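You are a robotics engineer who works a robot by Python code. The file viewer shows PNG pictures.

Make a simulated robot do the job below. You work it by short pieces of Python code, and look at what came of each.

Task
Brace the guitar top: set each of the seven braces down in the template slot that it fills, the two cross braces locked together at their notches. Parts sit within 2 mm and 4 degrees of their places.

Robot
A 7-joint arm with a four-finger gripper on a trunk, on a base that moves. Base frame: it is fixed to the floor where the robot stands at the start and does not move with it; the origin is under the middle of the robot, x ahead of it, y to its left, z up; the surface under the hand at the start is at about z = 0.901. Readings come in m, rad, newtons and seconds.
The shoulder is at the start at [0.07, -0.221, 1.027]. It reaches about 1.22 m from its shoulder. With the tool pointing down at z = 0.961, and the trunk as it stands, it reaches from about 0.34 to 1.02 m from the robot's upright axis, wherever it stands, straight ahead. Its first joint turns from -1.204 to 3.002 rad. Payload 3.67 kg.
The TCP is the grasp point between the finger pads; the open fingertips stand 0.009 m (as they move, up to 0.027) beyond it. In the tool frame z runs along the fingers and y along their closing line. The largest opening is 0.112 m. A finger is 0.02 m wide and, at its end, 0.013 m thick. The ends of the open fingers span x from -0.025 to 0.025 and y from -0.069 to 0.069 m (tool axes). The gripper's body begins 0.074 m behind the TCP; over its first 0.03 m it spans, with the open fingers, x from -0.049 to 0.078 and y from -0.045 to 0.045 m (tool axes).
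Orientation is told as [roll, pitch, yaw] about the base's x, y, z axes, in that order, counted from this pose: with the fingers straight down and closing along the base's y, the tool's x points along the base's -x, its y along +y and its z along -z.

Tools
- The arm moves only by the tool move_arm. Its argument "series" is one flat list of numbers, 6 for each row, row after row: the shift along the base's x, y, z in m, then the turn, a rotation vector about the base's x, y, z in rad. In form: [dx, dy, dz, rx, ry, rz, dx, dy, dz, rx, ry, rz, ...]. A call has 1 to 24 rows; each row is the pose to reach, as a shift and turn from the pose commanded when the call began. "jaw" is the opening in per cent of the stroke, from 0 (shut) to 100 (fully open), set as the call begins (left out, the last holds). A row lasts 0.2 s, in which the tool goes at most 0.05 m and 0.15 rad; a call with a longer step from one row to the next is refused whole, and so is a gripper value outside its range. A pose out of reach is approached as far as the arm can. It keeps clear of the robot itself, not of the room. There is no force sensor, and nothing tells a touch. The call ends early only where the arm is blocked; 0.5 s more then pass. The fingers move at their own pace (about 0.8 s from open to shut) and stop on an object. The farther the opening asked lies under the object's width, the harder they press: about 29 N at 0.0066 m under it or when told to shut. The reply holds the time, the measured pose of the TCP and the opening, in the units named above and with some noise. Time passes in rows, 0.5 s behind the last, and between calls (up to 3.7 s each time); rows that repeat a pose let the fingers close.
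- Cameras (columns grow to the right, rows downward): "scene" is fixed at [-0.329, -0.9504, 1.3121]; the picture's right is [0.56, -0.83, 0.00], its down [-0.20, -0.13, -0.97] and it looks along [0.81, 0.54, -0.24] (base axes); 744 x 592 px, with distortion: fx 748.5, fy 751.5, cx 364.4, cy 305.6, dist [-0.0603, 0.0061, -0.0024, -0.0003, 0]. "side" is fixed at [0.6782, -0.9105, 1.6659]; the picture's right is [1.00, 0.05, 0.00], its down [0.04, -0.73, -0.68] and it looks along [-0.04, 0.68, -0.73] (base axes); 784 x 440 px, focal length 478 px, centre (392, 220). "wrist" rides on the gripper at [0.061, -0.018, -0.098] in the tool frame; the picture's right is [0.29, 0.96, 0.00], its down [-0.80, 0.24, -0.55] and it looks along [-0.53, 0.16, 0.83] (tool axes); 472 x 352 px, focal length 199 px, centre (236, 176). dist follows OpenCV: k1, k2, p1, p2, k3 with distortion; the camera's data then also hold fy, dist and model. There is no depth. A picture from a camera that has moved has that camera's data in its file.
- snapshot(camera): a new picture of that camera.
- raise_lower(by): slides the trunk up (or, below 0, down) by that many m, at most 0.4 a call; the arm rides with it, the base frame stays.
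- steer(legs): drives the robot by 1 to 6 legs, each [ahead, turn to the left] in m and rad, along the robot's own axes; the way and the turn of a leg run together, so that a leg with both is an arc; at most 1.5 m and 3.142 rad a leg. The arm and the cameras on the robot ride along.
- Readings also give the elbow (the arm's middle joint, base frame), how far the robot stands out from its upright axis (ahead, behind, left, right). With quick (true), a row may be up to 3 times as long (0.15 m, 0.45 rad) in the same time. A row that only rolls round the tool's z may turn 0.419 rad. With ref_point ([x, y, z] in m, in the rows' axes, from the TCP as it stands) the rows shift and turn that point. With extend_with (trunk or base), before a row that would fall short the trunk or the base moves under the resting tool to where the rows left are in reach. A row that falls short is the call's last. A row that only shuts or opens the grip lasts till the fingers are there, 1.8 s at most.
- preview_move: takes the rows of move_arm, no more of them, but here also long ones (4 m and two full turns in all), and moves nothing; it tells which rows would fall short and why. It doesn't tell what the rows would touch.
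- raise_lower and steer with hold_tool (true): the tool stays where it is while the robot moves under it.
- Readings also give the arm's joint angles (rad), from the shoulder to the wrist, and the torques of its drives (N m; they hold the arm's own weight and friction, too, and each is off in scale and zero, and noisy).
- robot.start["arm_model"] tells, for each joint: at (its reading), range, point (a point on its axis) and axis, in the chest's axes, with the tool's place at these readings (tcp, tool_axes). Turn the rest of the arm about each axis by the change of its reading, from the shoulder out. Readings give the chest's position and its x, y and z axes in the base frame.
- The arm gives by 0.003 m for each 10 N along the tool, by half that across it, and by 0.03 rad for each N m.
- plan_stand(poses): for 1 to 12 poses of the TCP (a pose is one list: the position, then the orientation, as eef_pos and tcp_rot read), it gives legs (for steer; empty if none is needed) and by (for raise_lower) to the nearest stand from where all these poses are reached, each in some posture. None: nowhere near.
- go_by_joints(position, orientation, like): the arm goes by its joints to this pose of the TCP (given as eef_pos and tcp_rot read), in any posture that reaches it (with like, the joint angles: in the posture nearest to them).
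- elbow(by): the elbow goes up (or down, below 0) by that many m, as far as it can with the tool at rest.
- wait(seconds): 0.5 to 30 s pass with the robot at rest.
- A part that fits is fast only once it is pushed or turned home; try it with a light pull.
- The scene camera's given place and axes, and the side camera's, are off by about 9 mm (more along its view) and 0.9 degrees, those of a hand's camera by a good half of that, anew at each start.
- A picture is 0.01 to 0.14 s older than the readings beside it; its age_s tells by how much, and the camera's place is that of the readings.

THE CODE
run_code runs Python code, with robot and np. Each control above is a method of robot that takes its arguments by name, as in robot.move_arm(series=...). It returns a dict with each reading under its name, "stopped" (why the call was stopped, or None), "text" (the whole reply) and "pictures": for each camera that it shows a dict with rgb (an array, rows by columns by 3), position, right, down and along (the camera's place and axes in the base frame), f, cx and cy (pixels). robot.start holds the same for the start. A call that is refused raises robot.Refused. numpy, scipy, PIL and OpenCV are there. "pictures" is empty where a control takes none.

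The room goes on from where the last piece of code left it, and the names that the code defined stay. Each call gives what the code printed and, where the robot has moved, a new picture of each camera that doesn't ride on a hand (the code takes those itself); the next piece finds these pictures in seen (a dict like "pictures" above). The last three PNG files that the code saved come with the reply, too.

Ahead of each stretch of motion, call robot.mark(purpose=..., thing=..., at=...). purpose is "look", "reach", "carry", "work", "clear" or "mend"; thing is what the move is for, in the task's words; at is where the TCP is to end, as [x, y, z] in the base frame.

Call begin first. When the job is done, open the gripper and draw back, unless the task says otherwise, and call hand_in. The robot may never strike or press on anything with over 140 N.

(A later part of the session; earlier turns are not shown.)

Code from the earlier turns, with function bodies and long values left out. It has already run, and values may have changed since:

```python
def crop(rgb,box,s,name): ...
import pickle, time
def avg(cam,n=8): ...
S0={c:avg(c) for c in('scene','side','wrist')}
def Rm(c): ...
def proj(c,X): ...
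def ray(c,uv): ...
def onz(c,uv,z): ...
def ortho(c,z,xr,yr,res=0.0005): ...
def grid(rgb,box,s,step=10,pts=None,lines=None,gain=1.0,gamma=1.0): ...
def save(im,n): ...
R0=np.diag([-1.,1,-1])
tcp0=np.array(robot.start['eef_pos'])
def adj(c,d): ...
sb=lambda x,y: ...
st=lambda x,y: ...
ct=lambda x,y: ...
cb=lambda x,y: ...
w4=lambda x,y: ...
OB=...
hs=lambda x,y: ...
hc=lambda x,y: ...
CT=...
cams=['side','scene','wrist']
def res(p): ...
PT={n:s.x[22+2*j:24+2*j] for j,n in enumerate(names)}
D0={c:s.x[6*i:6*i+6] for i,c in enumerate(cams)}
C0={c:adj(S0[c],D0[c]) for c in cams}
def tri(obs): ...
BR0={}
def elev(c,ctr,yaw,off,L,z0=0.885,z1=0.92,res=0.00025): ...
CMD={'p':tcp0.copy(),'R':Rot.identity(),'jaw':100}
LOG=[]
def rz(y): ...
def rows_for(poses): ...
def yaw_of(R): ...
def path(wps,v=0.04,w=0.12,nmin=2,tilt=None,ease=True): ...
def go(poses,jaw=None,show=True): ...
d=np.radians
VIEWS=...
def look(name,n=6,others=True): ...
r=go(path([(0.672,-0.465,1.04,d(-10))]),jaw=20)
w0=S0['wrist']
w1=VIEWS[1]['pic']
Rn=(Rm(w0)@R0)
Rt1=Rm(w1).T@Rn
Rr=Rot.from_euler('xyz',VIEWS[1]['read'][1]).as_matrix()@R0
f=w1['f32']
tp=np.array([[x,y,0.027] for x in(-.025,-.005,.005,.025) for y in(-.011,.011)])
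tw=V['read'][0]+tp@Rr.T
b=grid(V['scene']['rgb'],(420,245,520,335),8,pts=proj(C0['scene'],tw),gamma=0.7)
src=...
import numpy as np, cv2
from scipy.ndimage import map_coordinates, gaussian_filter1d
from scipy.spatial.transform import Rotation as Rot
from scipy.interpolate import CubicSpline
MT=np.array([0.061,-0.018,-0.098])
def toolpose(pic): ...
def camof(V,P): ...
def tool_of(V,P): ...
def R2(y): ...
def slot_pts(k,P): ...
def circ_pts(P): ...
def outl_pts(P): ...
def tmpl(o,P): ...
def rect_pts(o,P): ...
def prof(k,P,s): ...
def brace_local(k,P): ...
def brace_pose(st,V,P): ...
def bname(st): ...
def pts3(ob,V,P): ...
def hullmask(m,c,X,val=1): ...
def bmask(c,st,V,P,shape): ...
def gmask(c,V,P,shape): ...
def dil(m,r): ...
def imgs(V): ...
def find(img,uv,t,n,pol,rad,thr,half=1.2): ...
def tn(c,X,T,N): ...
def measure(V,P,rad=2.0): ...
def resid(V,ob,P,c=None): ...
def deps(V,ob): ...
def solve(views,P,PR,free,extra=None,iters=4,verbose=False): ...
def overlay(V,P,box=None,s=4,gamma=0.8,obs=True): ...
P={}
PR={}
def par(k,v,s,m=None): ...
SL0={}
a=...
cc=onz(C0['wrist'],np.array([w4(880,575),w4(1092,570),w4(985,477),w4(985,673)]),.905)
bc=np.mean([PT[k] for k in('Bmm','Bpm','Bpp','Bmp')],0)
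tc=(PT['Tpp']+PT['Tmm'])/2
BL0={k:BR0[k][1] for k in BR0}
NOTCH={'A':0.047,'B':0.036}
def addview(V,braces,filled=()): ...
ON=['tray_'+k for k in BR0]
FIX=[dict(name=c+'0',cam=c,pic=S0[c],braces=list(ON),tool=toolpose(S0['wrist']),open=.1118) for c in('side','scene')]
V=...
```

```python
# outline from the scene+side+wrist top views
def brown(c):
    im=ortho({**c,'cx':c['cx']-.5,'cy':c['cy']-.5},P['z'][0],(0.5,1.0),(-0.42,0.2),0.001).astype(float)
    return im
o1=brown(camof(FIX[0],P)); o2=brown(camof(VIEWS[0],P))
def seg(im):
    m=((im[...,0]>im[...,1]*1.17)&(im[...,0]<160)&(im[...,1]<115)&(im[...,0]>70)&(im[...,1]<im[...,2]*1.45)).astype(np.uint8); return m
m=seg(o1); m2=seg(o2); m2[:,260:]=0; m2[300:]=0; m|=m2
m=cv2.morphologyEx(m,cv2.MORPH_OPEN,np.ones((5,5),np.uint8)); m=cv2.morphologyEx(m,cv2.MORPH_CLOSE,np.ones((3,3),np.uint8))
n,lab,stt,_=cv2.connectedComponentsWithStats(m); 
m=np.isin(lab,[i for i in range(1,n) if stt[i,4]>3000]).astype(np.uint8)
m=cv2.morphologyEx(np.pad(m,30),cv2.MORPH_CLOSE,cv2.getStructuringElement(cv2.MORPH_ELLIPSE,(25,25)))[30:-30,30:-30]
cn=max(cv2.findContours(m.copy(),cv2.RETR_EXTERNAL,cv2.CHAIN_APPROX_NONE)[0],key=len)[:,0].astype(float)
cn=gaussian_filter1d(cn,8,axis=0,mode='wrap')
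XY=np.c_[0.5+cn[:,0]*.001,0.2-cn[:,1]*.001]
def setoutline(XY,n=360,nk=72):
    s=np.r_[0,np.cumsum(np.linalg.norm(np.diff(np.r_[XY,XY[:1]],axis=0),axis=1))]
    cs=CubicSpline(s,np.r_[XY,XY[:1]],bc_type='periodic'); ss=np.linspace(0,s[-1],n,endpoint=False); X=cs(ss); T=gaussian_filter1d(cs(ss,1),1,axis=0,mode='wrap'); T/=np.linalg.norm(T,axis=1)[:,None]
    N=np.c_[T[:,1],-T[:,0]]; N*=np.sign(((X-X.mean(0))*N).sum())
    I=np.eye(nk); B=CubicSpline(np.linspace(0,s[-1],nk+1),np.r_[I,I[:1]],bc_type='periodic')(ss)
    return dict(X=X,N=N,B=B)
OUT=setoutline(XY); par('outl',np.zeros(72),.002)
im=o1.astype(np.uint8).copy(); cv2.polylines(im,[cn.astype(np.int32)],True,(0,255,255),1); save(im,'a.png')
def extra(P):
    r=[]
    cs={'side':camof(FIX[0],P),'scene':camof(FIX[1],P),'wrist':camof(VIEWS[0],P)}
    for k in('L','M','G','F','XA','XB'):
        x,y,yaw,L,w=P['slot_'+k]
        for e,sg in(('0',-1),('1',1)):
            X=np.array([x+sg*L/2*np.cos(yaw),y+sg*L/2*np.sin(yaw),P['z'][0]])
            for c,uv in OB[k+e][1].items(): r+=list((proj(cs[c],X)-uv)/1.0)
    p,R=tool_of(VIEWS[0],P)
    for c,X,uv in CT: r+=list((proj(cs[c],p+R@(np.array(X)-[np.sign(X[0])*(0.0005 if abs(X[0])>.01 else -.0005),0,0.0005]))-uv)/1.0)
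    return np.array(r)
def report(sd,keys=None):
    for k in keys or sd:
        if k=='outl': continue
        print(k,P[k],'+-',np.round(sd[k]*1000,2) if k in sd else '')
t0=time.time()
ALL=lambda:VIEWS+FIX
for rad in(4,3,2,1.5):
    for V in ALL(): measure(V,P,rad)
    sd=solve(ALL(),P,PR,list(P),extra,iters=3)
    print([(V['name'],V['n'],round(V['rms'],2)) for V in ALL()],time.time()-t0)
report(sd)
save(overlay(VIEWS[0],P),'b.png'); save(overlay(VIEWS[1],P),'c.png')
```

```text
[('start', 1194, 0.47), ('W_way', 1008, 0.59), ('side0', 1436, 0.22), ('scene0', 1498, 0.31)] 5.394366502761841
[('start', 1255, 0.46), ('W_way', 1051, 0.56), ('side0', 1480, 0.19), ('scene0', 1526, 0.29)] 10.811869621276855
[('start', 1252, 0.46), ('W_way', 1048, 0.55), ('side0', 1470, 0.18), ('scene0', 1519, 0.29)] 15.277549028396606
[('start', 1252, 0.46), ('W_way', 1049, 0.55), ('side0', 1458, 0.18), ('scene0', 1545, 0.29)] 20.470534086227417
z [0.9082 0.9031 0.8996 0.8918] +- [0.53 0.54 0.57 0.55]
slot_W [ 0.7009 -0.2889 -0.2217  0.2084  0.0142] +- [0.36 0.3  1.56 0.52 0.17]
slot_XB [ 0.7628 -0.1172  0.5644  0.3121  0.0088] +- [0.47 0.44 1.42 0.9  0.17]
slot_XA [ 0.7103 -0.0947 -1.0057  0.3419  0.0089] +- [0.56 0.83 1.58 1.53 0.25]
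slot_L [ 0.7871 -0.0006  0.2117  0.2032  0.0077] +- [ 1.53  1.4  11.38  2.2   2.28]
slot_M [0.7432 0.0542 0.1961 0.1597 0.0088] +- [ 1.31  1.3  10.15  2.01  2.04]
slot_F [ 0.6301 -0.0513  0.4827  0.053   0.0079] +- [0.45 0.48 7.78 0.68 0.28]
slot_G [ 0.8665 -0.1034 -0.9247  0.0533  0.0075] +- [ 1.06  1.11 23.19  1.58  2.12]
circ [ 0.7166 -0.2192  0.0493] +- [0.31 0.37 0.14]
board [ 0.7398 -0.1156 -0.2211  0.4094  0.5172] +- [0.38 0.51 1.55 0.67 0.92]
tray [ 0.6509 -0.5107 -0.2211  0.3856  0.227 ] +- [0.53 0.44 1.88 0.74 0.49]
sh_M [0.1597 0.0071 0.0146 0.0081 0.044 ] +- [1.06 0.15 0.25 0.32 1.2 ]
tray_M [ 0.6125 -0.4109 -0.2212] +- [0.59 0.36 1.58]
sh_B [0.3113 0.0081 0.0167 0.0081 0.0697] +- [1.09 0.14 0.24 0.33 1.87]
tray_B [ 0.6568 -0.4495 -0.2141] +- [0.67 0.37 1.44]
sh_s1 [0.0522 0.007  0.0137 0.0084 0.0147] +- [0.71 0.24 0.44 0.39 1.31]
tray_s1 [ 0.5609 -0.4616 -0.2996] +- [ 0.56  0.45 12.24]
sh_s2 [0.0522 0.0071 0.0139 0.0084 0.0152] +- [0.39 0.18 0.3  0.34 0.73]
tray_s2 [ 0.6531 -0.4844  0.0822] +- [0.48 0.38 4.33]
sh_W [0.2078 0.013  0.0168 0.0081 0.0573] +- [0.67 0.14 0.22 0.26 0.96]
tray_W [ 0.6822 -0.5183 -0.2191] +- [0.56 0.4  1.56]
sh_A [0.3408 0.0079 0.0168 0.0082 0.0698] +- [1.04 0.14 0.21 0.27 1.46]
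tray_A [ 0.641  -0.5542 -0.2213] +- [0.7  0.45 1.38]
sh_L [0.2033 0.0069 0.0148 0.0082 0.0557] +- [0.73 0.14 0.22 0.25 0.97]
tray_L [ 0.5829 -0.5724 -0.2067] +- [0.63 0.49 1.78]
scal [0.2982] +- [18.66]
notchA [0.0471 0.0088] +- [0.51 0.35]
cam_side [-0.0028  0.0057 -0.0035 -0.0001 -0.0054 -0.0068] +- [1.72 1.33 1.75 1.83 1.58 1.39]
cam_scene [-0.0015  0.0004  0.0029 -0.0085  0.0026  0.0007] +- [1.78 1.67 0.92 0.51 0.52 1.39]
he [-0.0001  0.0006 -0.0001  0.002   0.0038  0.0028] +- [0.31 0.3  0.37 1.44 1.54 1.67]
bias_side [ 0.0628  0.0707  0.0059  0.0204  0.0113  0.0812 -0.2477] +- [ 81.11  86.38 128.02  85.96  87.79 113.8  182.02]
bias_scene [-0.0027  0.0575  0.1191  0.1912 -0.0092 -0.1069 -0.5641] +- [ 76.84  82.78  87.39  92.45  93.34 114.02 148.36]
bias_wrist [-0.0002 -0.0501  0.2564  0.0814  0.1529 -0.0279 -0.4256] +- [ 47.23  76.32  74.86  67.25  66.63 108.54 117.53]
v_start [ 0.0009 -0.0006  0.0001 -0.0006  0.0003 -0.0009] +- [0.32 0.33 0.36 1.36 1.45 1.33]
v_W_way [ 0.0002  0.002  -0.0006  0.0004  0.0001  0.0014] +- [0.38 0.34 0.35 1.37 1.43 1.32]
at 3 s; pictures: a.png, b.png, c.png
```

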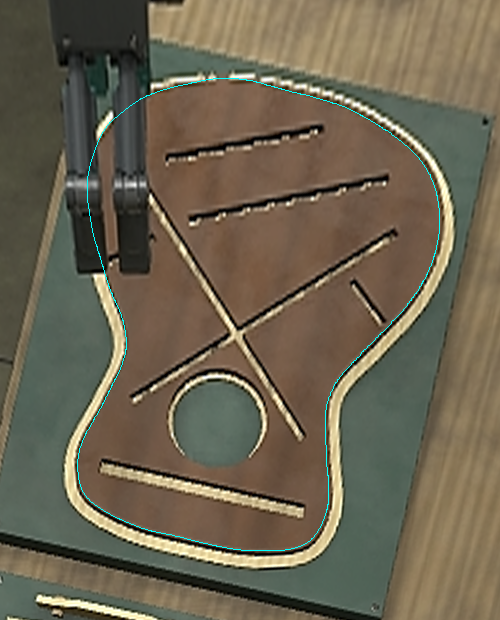

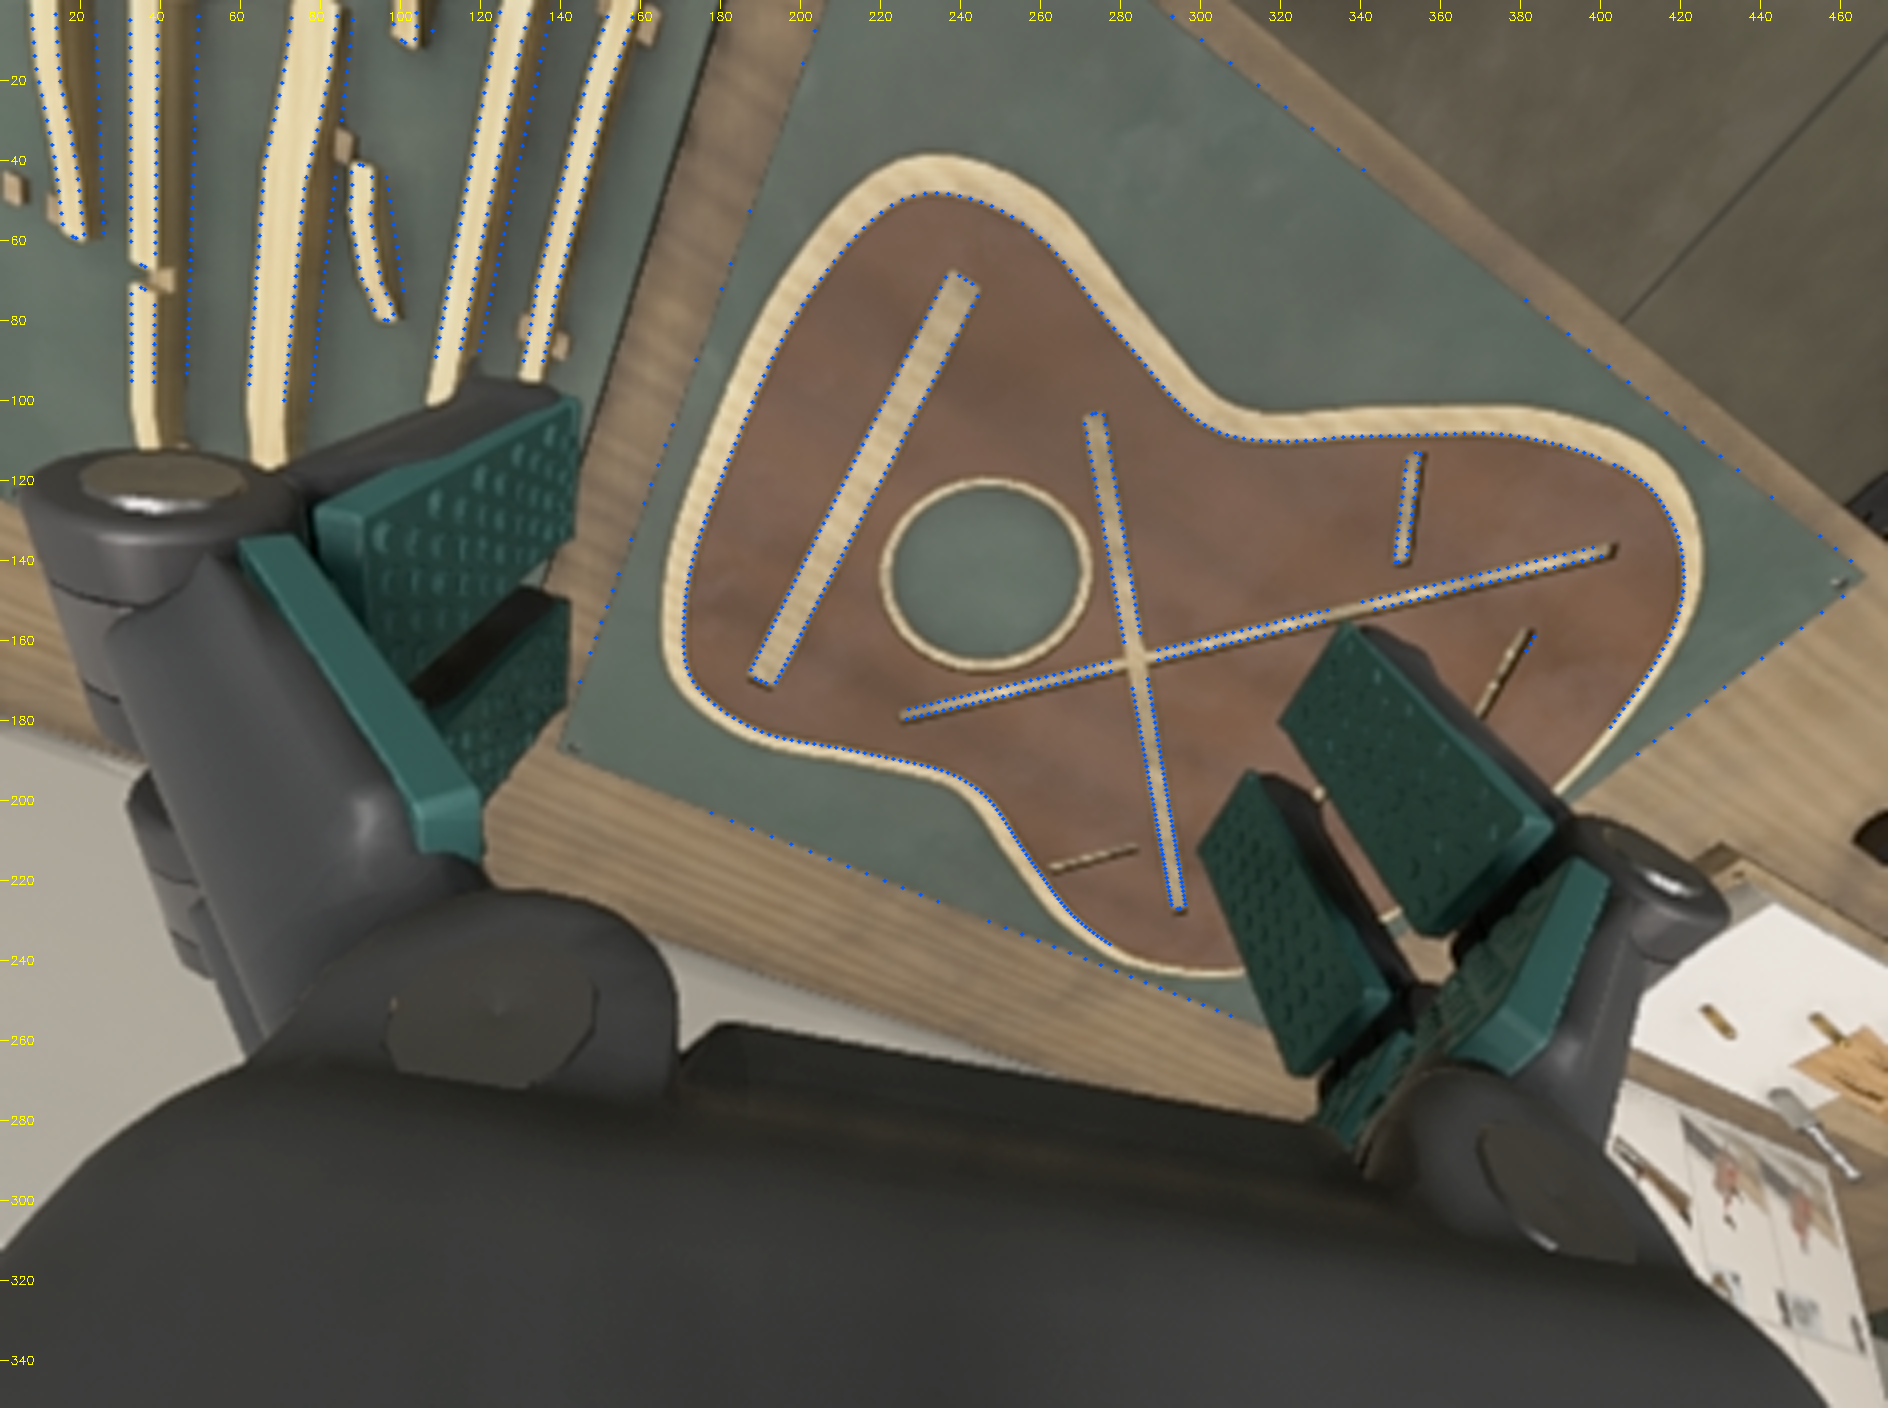

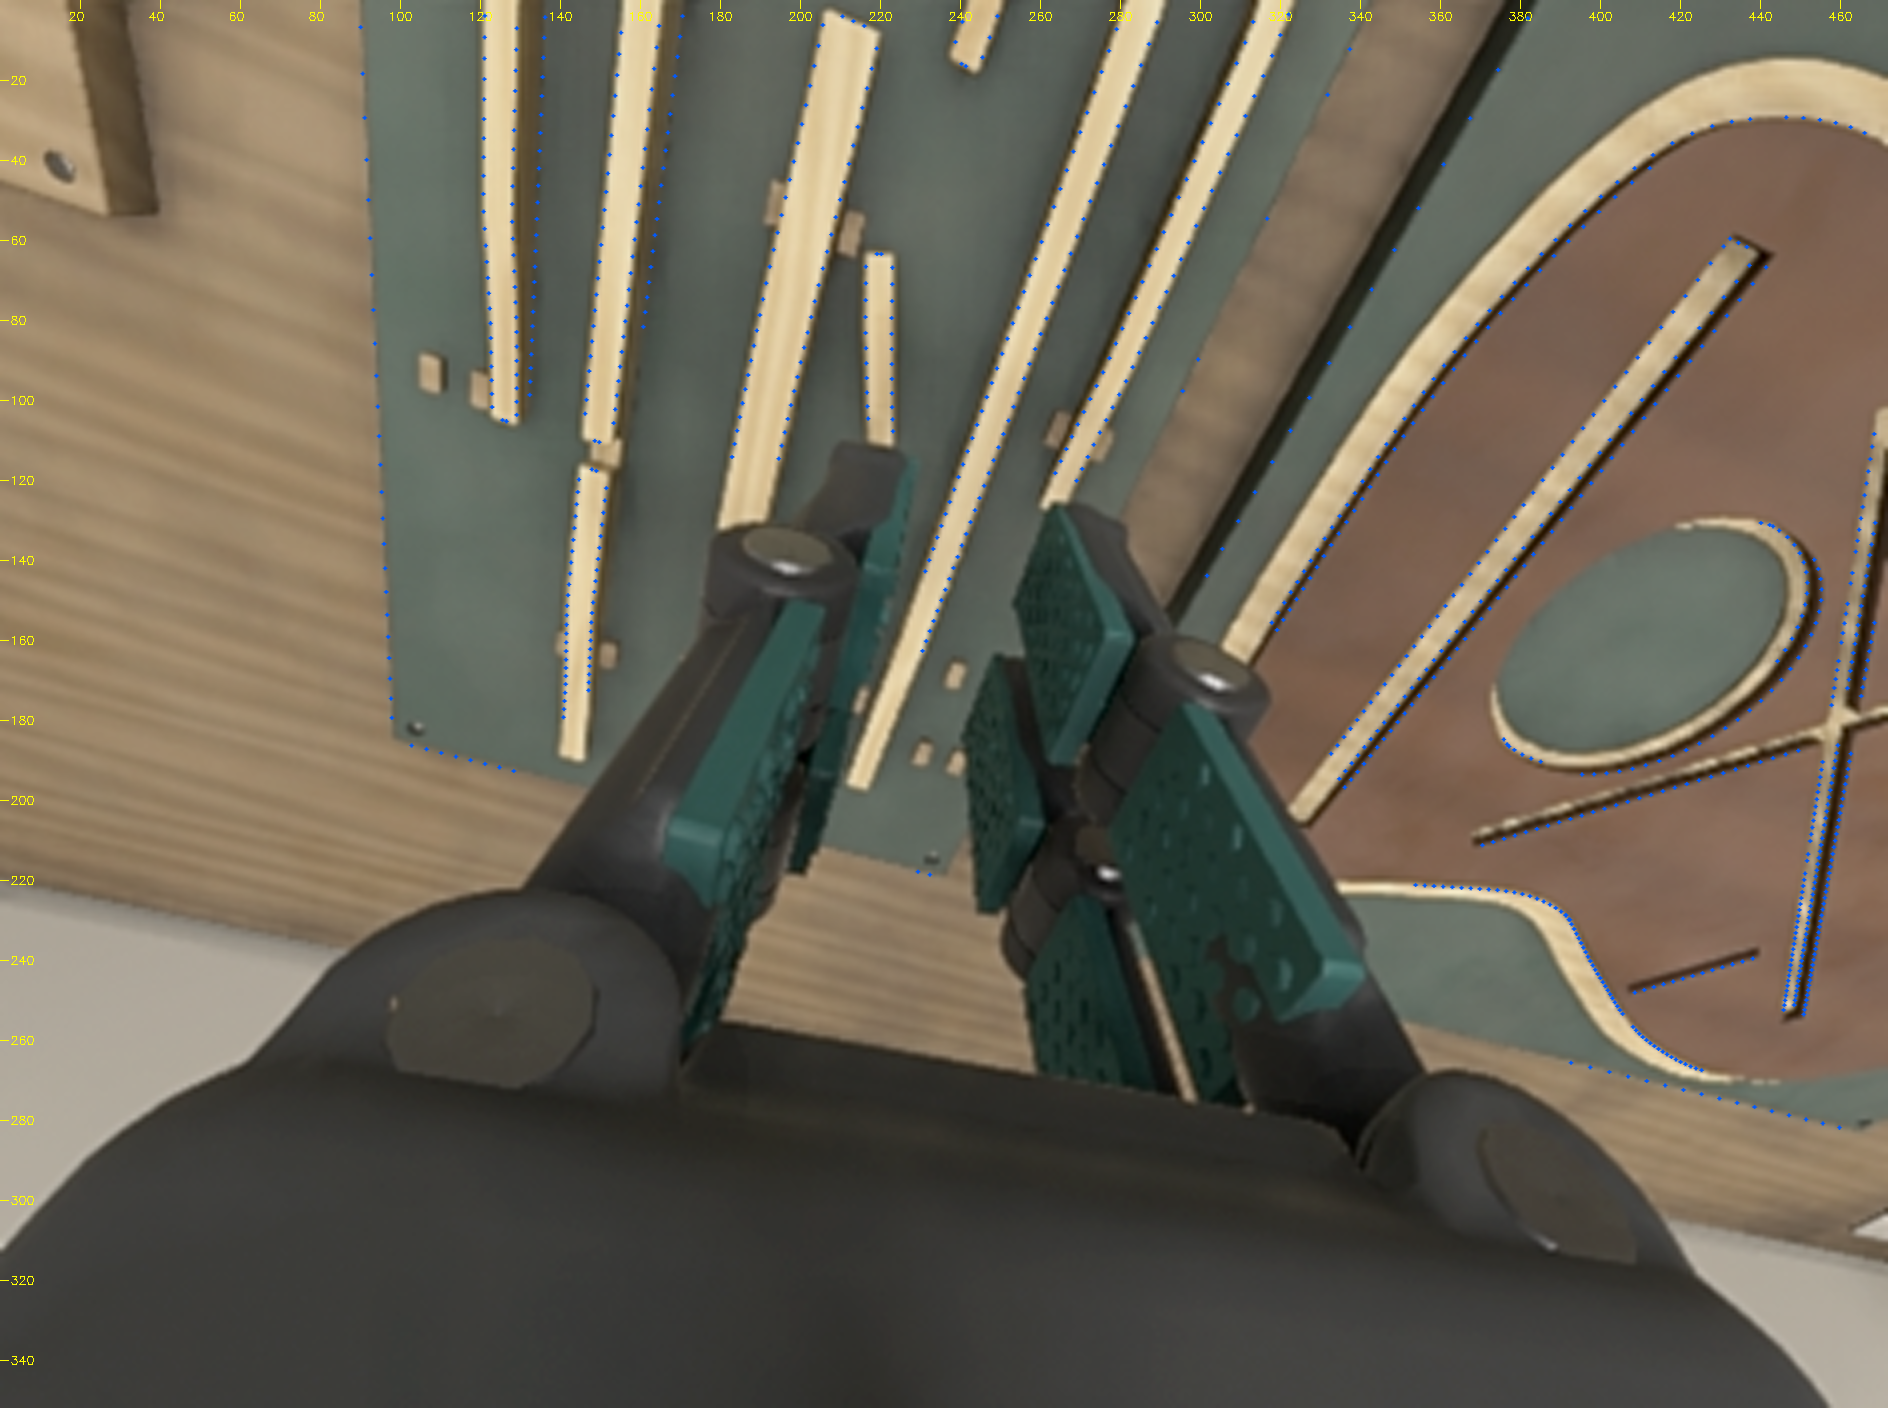

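```python
def addview(V,braces,filled=()):
    V['braces']=list(braces); V['filled']=list(filled)
    p,R=toolpose(V['pic']); Rr=Rot.from_euler('xyz',V['read'][1]).as_matrix()@R0
    m=np.r_[V['read'][0]-p,Rot.from_matrix(Rr@R.T).as_rotvec()]/2
    par('v_'+V['name'],P.get('v_'+V['name'],m),[.0008]*3+[.0025]*3,m)
for V in VIEWS: addview(V,ON)
PR['z']=(PR['z'][0],np.array([.01,.002,.01,.01]))
def eul(R): return Rot.from_matrix(R@R0.T).as_euler('xyz')
def state(V):
    p,R=tool_of(V,P); return np.r_[p,eul(R)]
def tab():
    for V in VIEWS:
        s=state(V); p,R=toolpose(V['pic'])
        f=lambda x:np.array2string(x*1000,precision=1,floatmode='fixed',sign='+')
        print(V['name'].ljust(9),s,'-cmd',f(s-np.r_[V['cmd'][0],V['cmd'][1]]),'-read',f(s-np.r_[V['read'][0],V['read'][1]]),'-cam',f(s-np.r_[p,eul(R)]))
sd=solve(ALL(),P,PR,list(P),extra,iters=3); report(sd,['z','he','tray_W','sh_W']); tab()
q=P['tray_W']
r=go(path([(q[0]+.001,q[1]+.003,0.975,q[2]),(q[0]+.001,q[1],0.948,q[2])],v=0.035))
V=look('W_hov'); addview(V,ON)
def refit(V,keys=(),rads=(4,2.5,1.5)):
    for rad in rads:
        measure(V,P,rad); sd=solve([V],P,PR,['v_'+V['name']]+list(keys),iters=3)
    print(V['name'],V['n'],round(V['rms'],2)); return sd
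def full(rad=1.5,keys=None,n=1,fresh=None):
    for i in range(n):
        for V in (ALL() if fresh is None else fresh): measure(V,P,rad)
        sd=solve(ALL(),P,PR,list(P),extra,iters=2)
    print([(V['name'],V['n'],round(V['rms'],2)) for V in ALL()]); return sd
refit(V); sd=full(); report(sd,['z','he','tray_W','sh_W']); tab()
save(overlay(V,P),'a.png')
```

```text
z [0.9087 0.9037 0.9001 0.8923] +- [0.71 0.73 0.74 0.73]
he [-0.0001  0.0004 -0.0004  0.0015  0.0049  0.0023] +- [0.33 0.33 0.39 1.7  1.81 1.9 ]
tray_W [ 0.6828 -0.5173 -0.2181] +- [0.65 0.48 1.71]
sh_W [0.2073 0.013  0.0168 0.0082 0.0571] +- [0.68 0.14 0.22 0.26 0.95]
start     [ 0.6319 -0.265   1.1497 -0.0004 -0.0002 -0.0006] -cmd [+0.4 -0.3 -0.3 -0.4 -0.2 -0.6] -read [+0.4 -0.3 -0.3 -0.4 -0.2 -0.6] -cam [+1.8 -0.4 -0.4 -0.4 -0.2 -0.6]
W_way     [ 0.6716 -0.4636  1.0427 -0.0012 -0.0034 -0.1761] -cmd [-0.4 +1.4 +2.7 -1.2 -3.4 -1.6] -read [+0.0 +2.7 +0.9 -0.2 +3.6 +0.9] -cam [+1.0 +2.9 -1.0 +0.0 -1.1 +1.7]
t 4.2 cmd [ 0.6838 -0.5173  0.948 ] [ 0.      0.     -0.2181] read [0.6854, -0.5152, 0.9467] [0.004, 0.0, -0.218] open 0.0219 
  q [2.601, 0.113, -0.492, 1.754, 0.211, -0.869, -0.4] tq [36.64, -9.92, -3.01, -12.87, -0.37, 0.33, 0.25]
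W_hov 478 1.03
[('start', 1250, 0.47), ('W_way', 1053, 0.59), ('W_hov', 478, 0.53), ('side0', 1452, 0.17), ('scene0', 1530, 0.29)]
z [0.9081 0.9027 0.8994 0.8915] +- [0.62 0.63 0.65 0.64]
he [-0.0001  0.0005 -0.0005  0.0022  0.0051  0.0023] +- [0.31 0.3  0.38 1.45 1.51 1.69]
tray_W [ 0.6829 -0.5178 -0.2176] +- [0.57 0.42 1.47]
sh_W [0.2075 0.0127 0.0168 0.0082 0.0573] +- [0.67 0.07 0.2  0.24 0.91]
start     [ 0.6319 -0.2652  1.1493  0.0002 -0.0002 -0.0004] -cmd [+0.4 -0.5 -0.7 +0.2 -0.2 -0.4] -read [+0.4 -0.5 -0.7 +0.2 -0.2 -0.4] -cam [+1.8 -0.6 -0.8 +0.2 -0.2 -0.4]
W_way     [ 0.6716 -0.4641  1.0423 -0.0007 -0.0038 -0.1759] -cmd [-0.4 +0.9 +2.3 -0.7 -3.8 -1.3] -read [+0.0 +2.2 +0.5 +0.3 +3.2 +1.1] -cam [+1.0 +2.5 -1.5 +0.4 -1.5 +2.0]
W_hov     [ 0.685  -0.5142  0.9478  0.0031  0.0024 -0.2183] -cmd [+1.2 +3.1 -0.2 +3.1 +2.4 -0.2] -read [-0.4 +1.0 +1.1 -0.9 +2.4 -0.3] -cam [+0.3 +1.7 +0.8 -1.2 -1.4 -0.1]
at 4 s; pictures: scene, side, a.png
```

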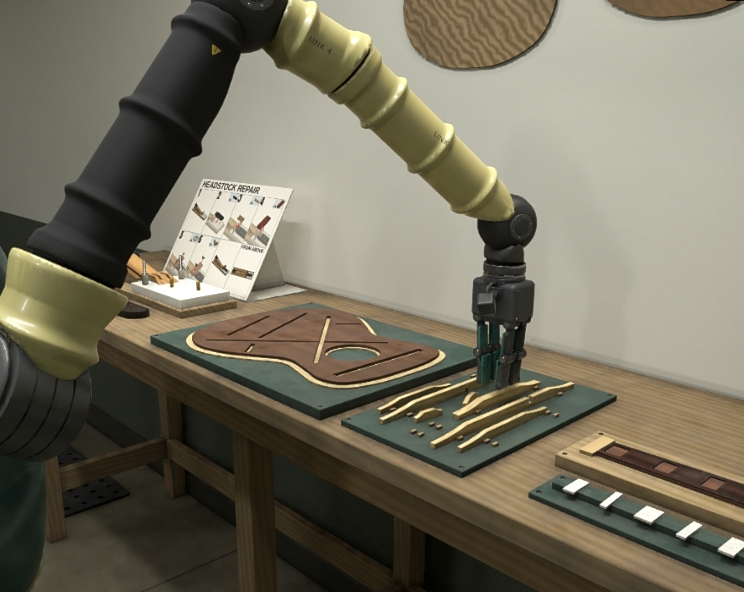

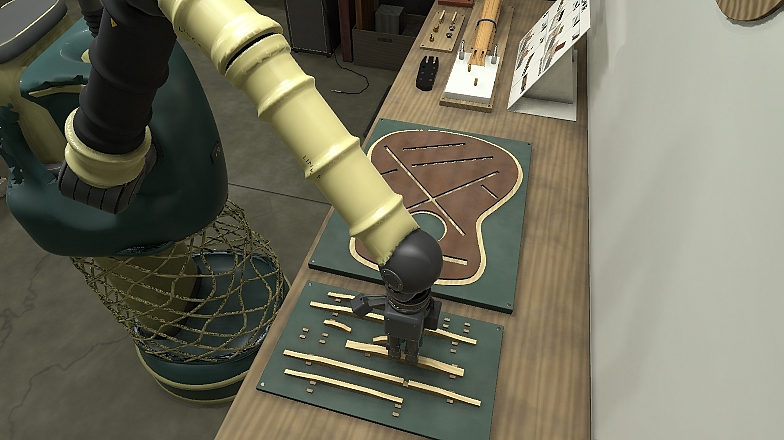

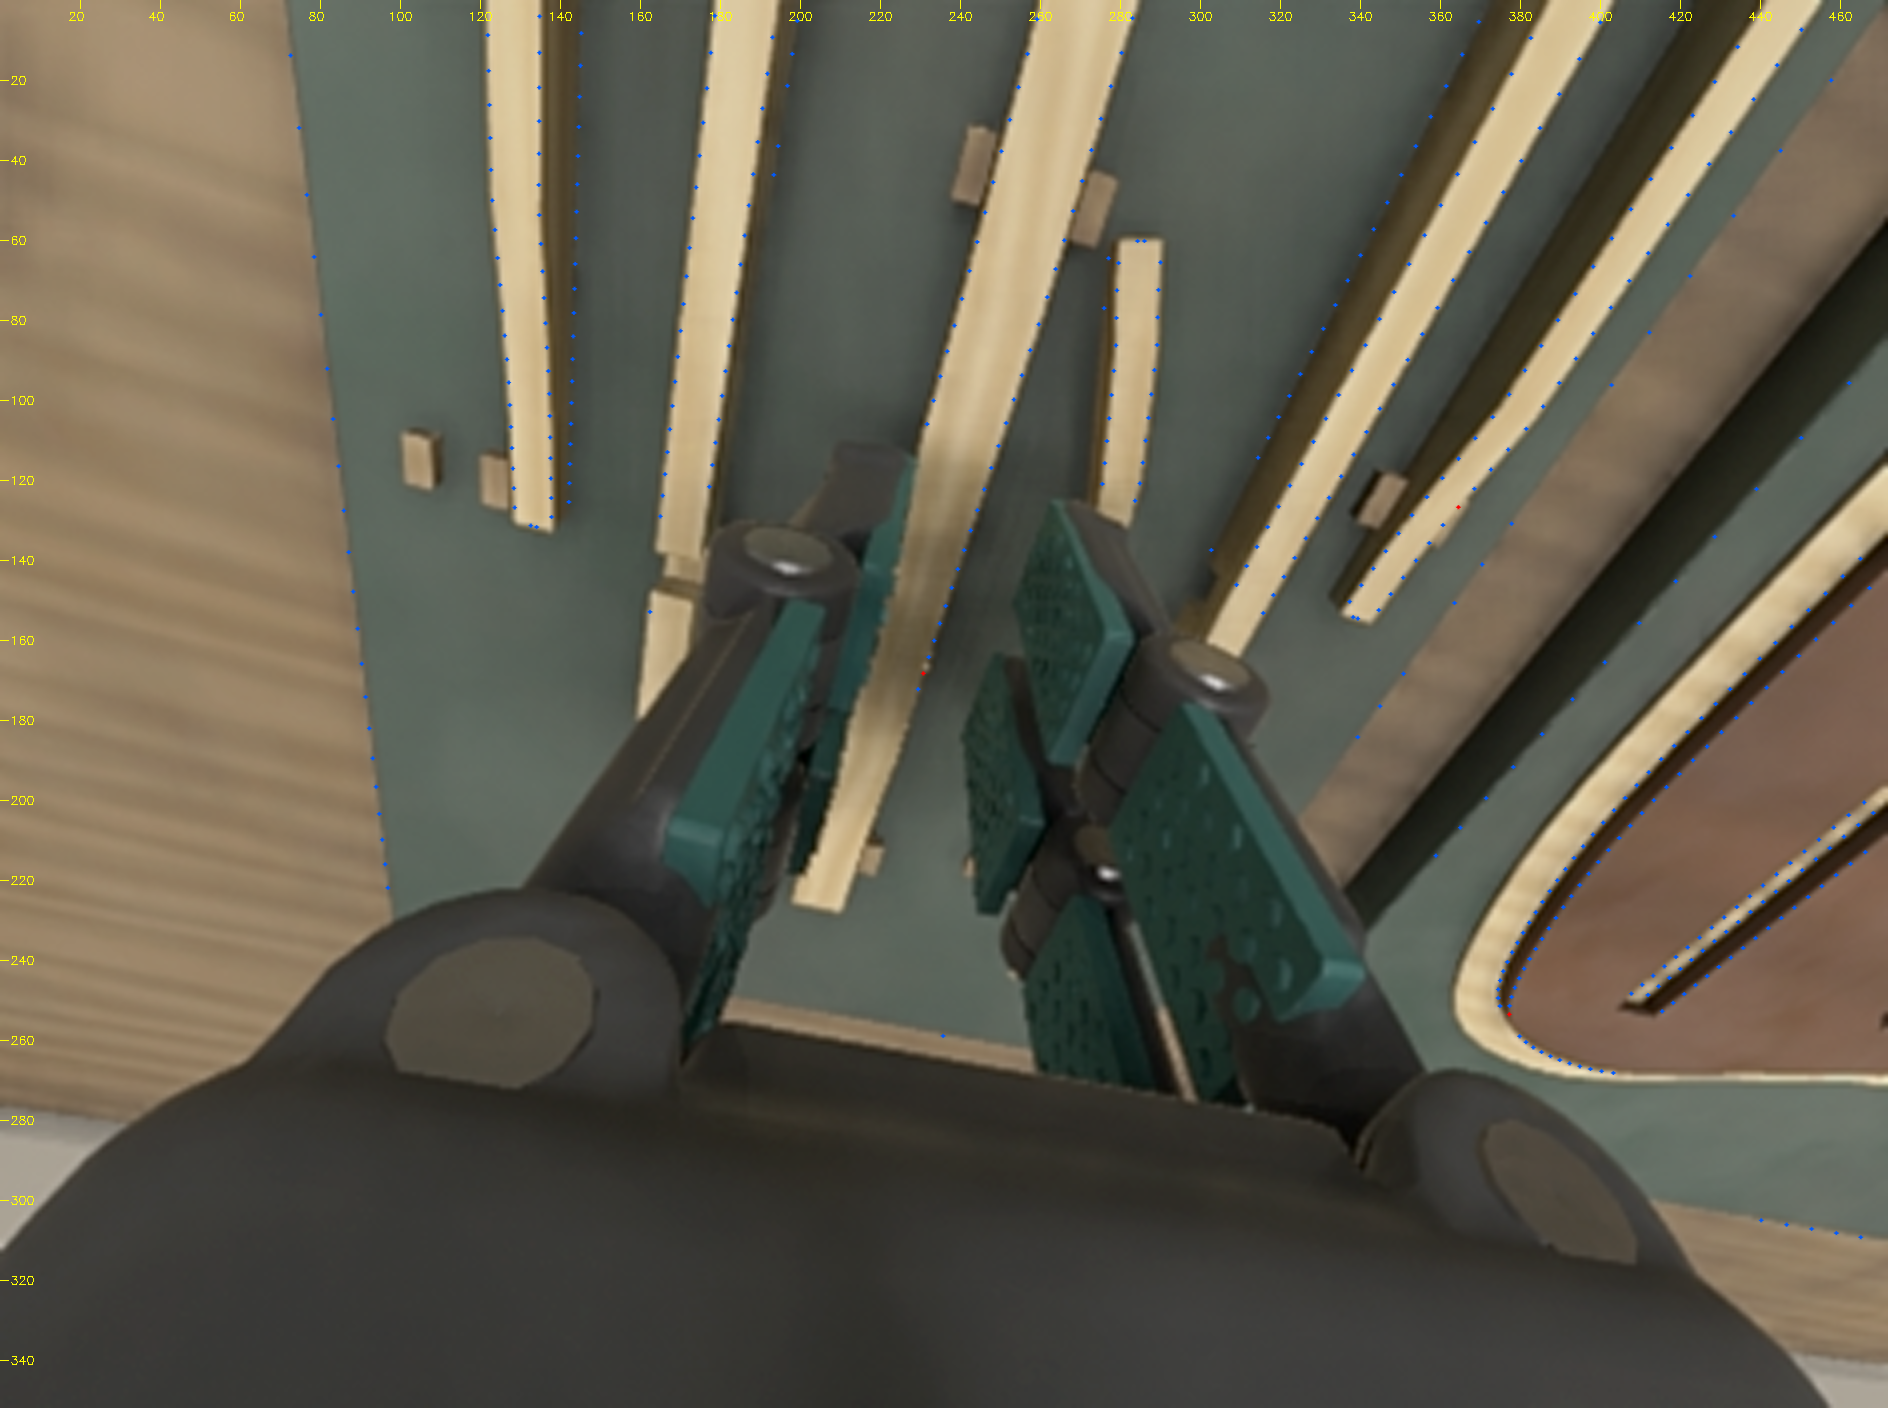

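```python
V2=look('W_hov2'); addview(V2,ON); P['v_W_hov2']=P['v_W_hov'].copy()
print(V2['pic']['position'],V['pic']['position'])
refit(V2); tab()
c=camof(V2,P); m=gmask(c,V2,P,(352,472))
im=grid(V2['pic']['rgb'],(140,80,380,290),6,gamma=0.6)
mm=cv2.resize(m[80:290,140:380],None,fx=6,fy=6,interpolation=cv2.INTER_NEAREST)
cv2.drawContours(im,cv2.findContours(mm,cv2.RETR_LIST,cv2.CHAIN_APPROX_NONE)[0],-1,(255,0,0),1)
save(im,'a.png')
```

```text
[ 0.6215 -0.5208  1.0452] [ 0.6215 -0.5208  1.0452]
W_hov2 469 0.49
start     [ 0.6319 -0.2652  1.1493  0.0002 -0.0002 -0.0004] -cmd [+0.4 -0.5 -0.7 +0.2 -0.2 -0.4] -read [+0.4 -0.5 -0.7 +0.2 -0.2 -0.4] -cam [+1.8 -0.6 -0.8 +0.2 -0.2 -0.4]
W_way     [ 0.6716 -0.4641  1.0423 -0.0007 -0.0038 -0.1759] -cmd [-0.4 +0.9 +2.3 -0.7 -3.8 -1.3] -read [+0.0 +2.2 +0.5 +0.3 +3.2 +1.1] -cam [+1.0 +2.5 -1.5 +0.4 -1.5 +2.0]
W_hov     [ 0.685  -0.5142  0.9478  0.0031  0.0024 -0.2183] -cmd [+1.2 +3.1 -0.2 +3.1 +2.4 -0.2] -read [-0.4 +1.0 +1.1 -0.9 +2.4 -0.3] -cam [+0.3 +1.7 +0.8 -1.2 -1.4 -0.1]
W_hov2    [ 0.685  -0.5142  0.9478  0.003   0.0024 -0.2182] -cmd [+1.2 +3.1 -0.2 +3.0 +2.4 -0.1] -read [-0.4 +1.0 +1.1 -1.0 +2.4 -0.2] -cam [+0.3 +1.7 +0.8 -1.3 -1.3 -0.1]
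at 4 s; pictures: a.png
```

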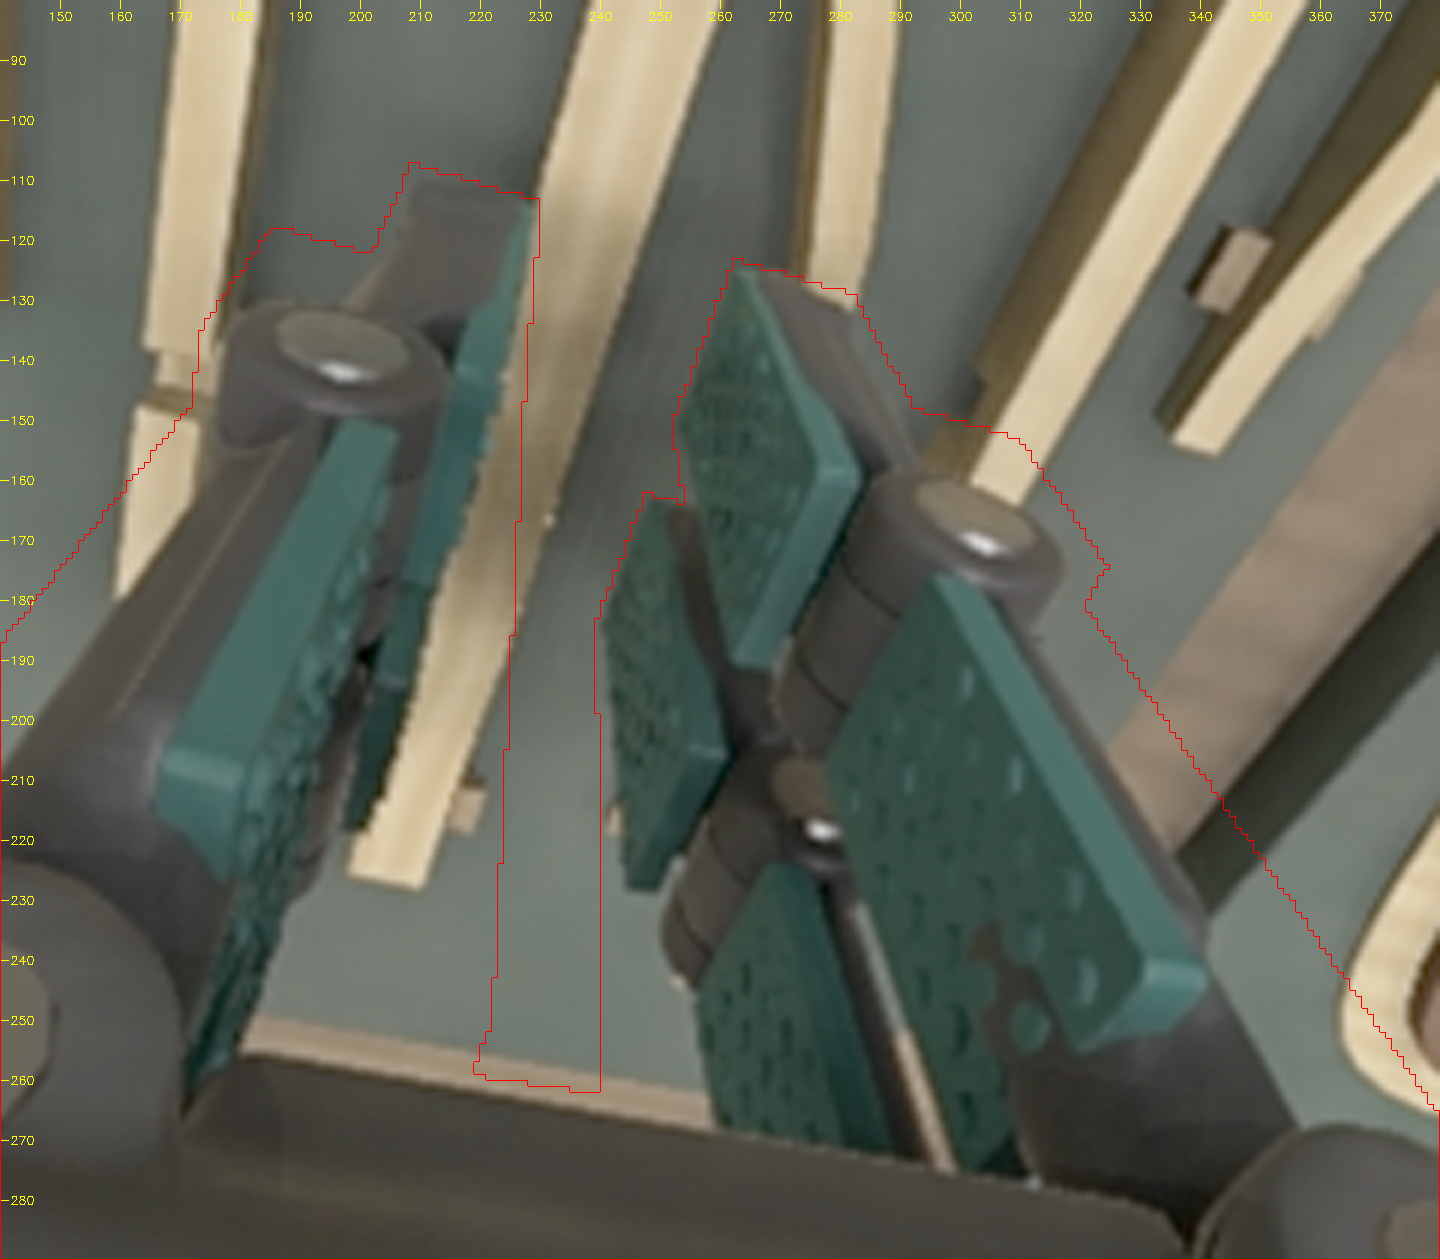

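```python
VIEWS.pop(); P.pop('v_W_hov2')
def gmask(c,V,P,shape):
    m=np.zeros(shape,np.uint8)
    if V['cam']=='wrist':
        cv2.fillPoly(m,[np.array([[0,325],[60,265],[85,233],[120,220],[160,230],[170,262],[180,254],[330,277],[345,266],[385,266],[425,295],[472,350],[472,352],[0,352]],np.int32)],1)
    p,R=V['tool'] if 'tool' in V else tool_of(V,P); g=V['open']/2
    zt=0.026-0.017*max(0,(g-0.011)/0.045)**2
    for sg in(-1,1):
        for x0,x1 in((-.0245,-.0055),(.0055,.0245)):
            hullmask(m,c,np.array([[x,sg*y,z] for x in(x0,x1) for y in(g+.0003,g+.013) for z in(zt,zt-.038)])@R.T+p)
            hullmask(m,c,np.array([[x,sg*(g+.0115+.0085*np.cos(a)),zt-.045+.0085*np.sin(a)] for x in(x0-.001,x1+.001) for a in np.arange(0,6.28,.5)])@R.T+p)
            hullmask(m,c,np.array([[x,sg*y,z] for x in(x0,x1) for y,z in((g+.004,zt-.052),(g+.017,zt-.05),(.0165,-.066),(.030,-.072))])@R.T+p)
    if V['cam']!='wrist':
        hullmask(m,c,np.array([[x,y,z] for x in(-.06,.10) for y in(-.05,.05) for z in(-.07,-.28)])@R.T+p)
        if 'mask' in V: m|=V['mask']
    return m
def showmask(V,name):
    c=camof(V,P); m=gmask(c,V,P,(352,472)); im=overlay(V,P,(140,0,380,290),5,gamma=.7)
    mm=cv2.resize(m[0:290,140:380],None,fx=5,fy=5,interpolation=cv2.INTER_NEAREST)
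    cv2.drawContours(im,cv2.findContours(mm,cv2.RETR_LIST,cv2.CHAIN_APPROX_NONE)[0],-1,(255,0,0),1); save(im,name)
sd=full(); report(sd,['z','tray_W','sh_W'])
def cmdvec(): return np.r_[CMD['p'],CMD['R'].as_euler('xyz')]
def wp(v): return (v[0],v[1],v[2],v[5],v[3],v[4])
TIP=0.0265
q=P['tray_W']; tgt=np.array([q[0]+.001,q[1]-.0002,P['z'][3]+0.008+TIP,0,0,q[2]])
e=state(V)-cmdvec(); print(tgt,e)
e[3:5]*=0.5
r=go(path([wp(tgt-e)],nmin=3))
V=look('W_down'); addview(V,ON); refit(V); tab(); print(state(V)-tgt)
showmask(V,'a.png')
```

```text
[('start', 1262, 0.47), ('W_way', 1134, 0.59), ('W_hov', 524, 0.51), ('side0', 1431, 0.19), ('scene0', 1526, 0.28)]
z [0.9081 0.9028 0.8995 0.8915] +- [0.63 0.63 0.65 0.64]
tray_W [ 0.683  -0.5178 -0.2175] +- [0.52 0.42 1.4 ]
sh_W [0.2077 0.0127 0.0169 0.0083 0.0573] +- [0.47 0.07 0.19 0.23 0.84]
[ 0.684  -0.518   0.926   0.      0.     -0.2175] [ 0.0012  0.0031 -0.0001  0.003   0.0023 -0.0002]
t 5.1 cmd [ 0.6828 -0.5211  0.9262] [-0.0015 -0.0012 -0.2173] read [0.6842, -0.5206, 0.9259] [0.004, -0.002, -0.218] open 0.0219 
  q [2.581, 0.129, -0.489, 1.765, 0.211, -0.836, -0.407] tq [36.25, -9.17, -2.75, -12.59, -0.37, 0.28, 0.28]
W_down 447 0.57
start     [ 0.632  -0.2653  1.1493  0.0003 -0.0001 -0.0004] -cmd [+0.5 -0.6 -0.7 +0.3 -0.1 -0.4] -read [+0.5 -0.6 -0.7 +0.3 -0.1 -0.4] -cam [+1.9 -0.7 -0.8 +0.3 -0.1 -0.4]
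W_way     [ 0.6716 -0.464   1.0422 -0.0007 -0.0038 -0.1759] -cmd [-0.4 +1.0 +2.2 -0.7 -3.8 -1.4] -read [-0.0 +2.3 +0.4 +0.3 +3.2 +1.1] -cam [+1.0 +2.5 -1.5 +0.4 -1.5 +1.9]
W_hov     [ 0.685  -0.5142  0.9479  0.003   0.0023 -0.2183] -cmd [+1.2 +3.1 -0.1 +3.0 +2.3 -0.2] -read [-0.4 +1.0 +1.2 -1.0 +2.3 -0.3] -cam [+0.3 +1.8 +0.8 -1.3 -1.5 -0.1]
W_down    [ 0.6832 -0.5184  0.9285  0.0036  0.0017 -0.2183] -cmd [+0.3 +2.7 +2.3 +5.1 +2.8 -1.0] -read [-1.0 +2.2 +2.6 -0.4 +3.7 -0.3] -cam [+0.9 +1.8 +1.0 -0.8 -2.1 -1.9]
[-0.0008 -0.0004  0.0025  0.0036  0.0017 -0.0008]
at 5 s; pictures: scene, side, a.png
```

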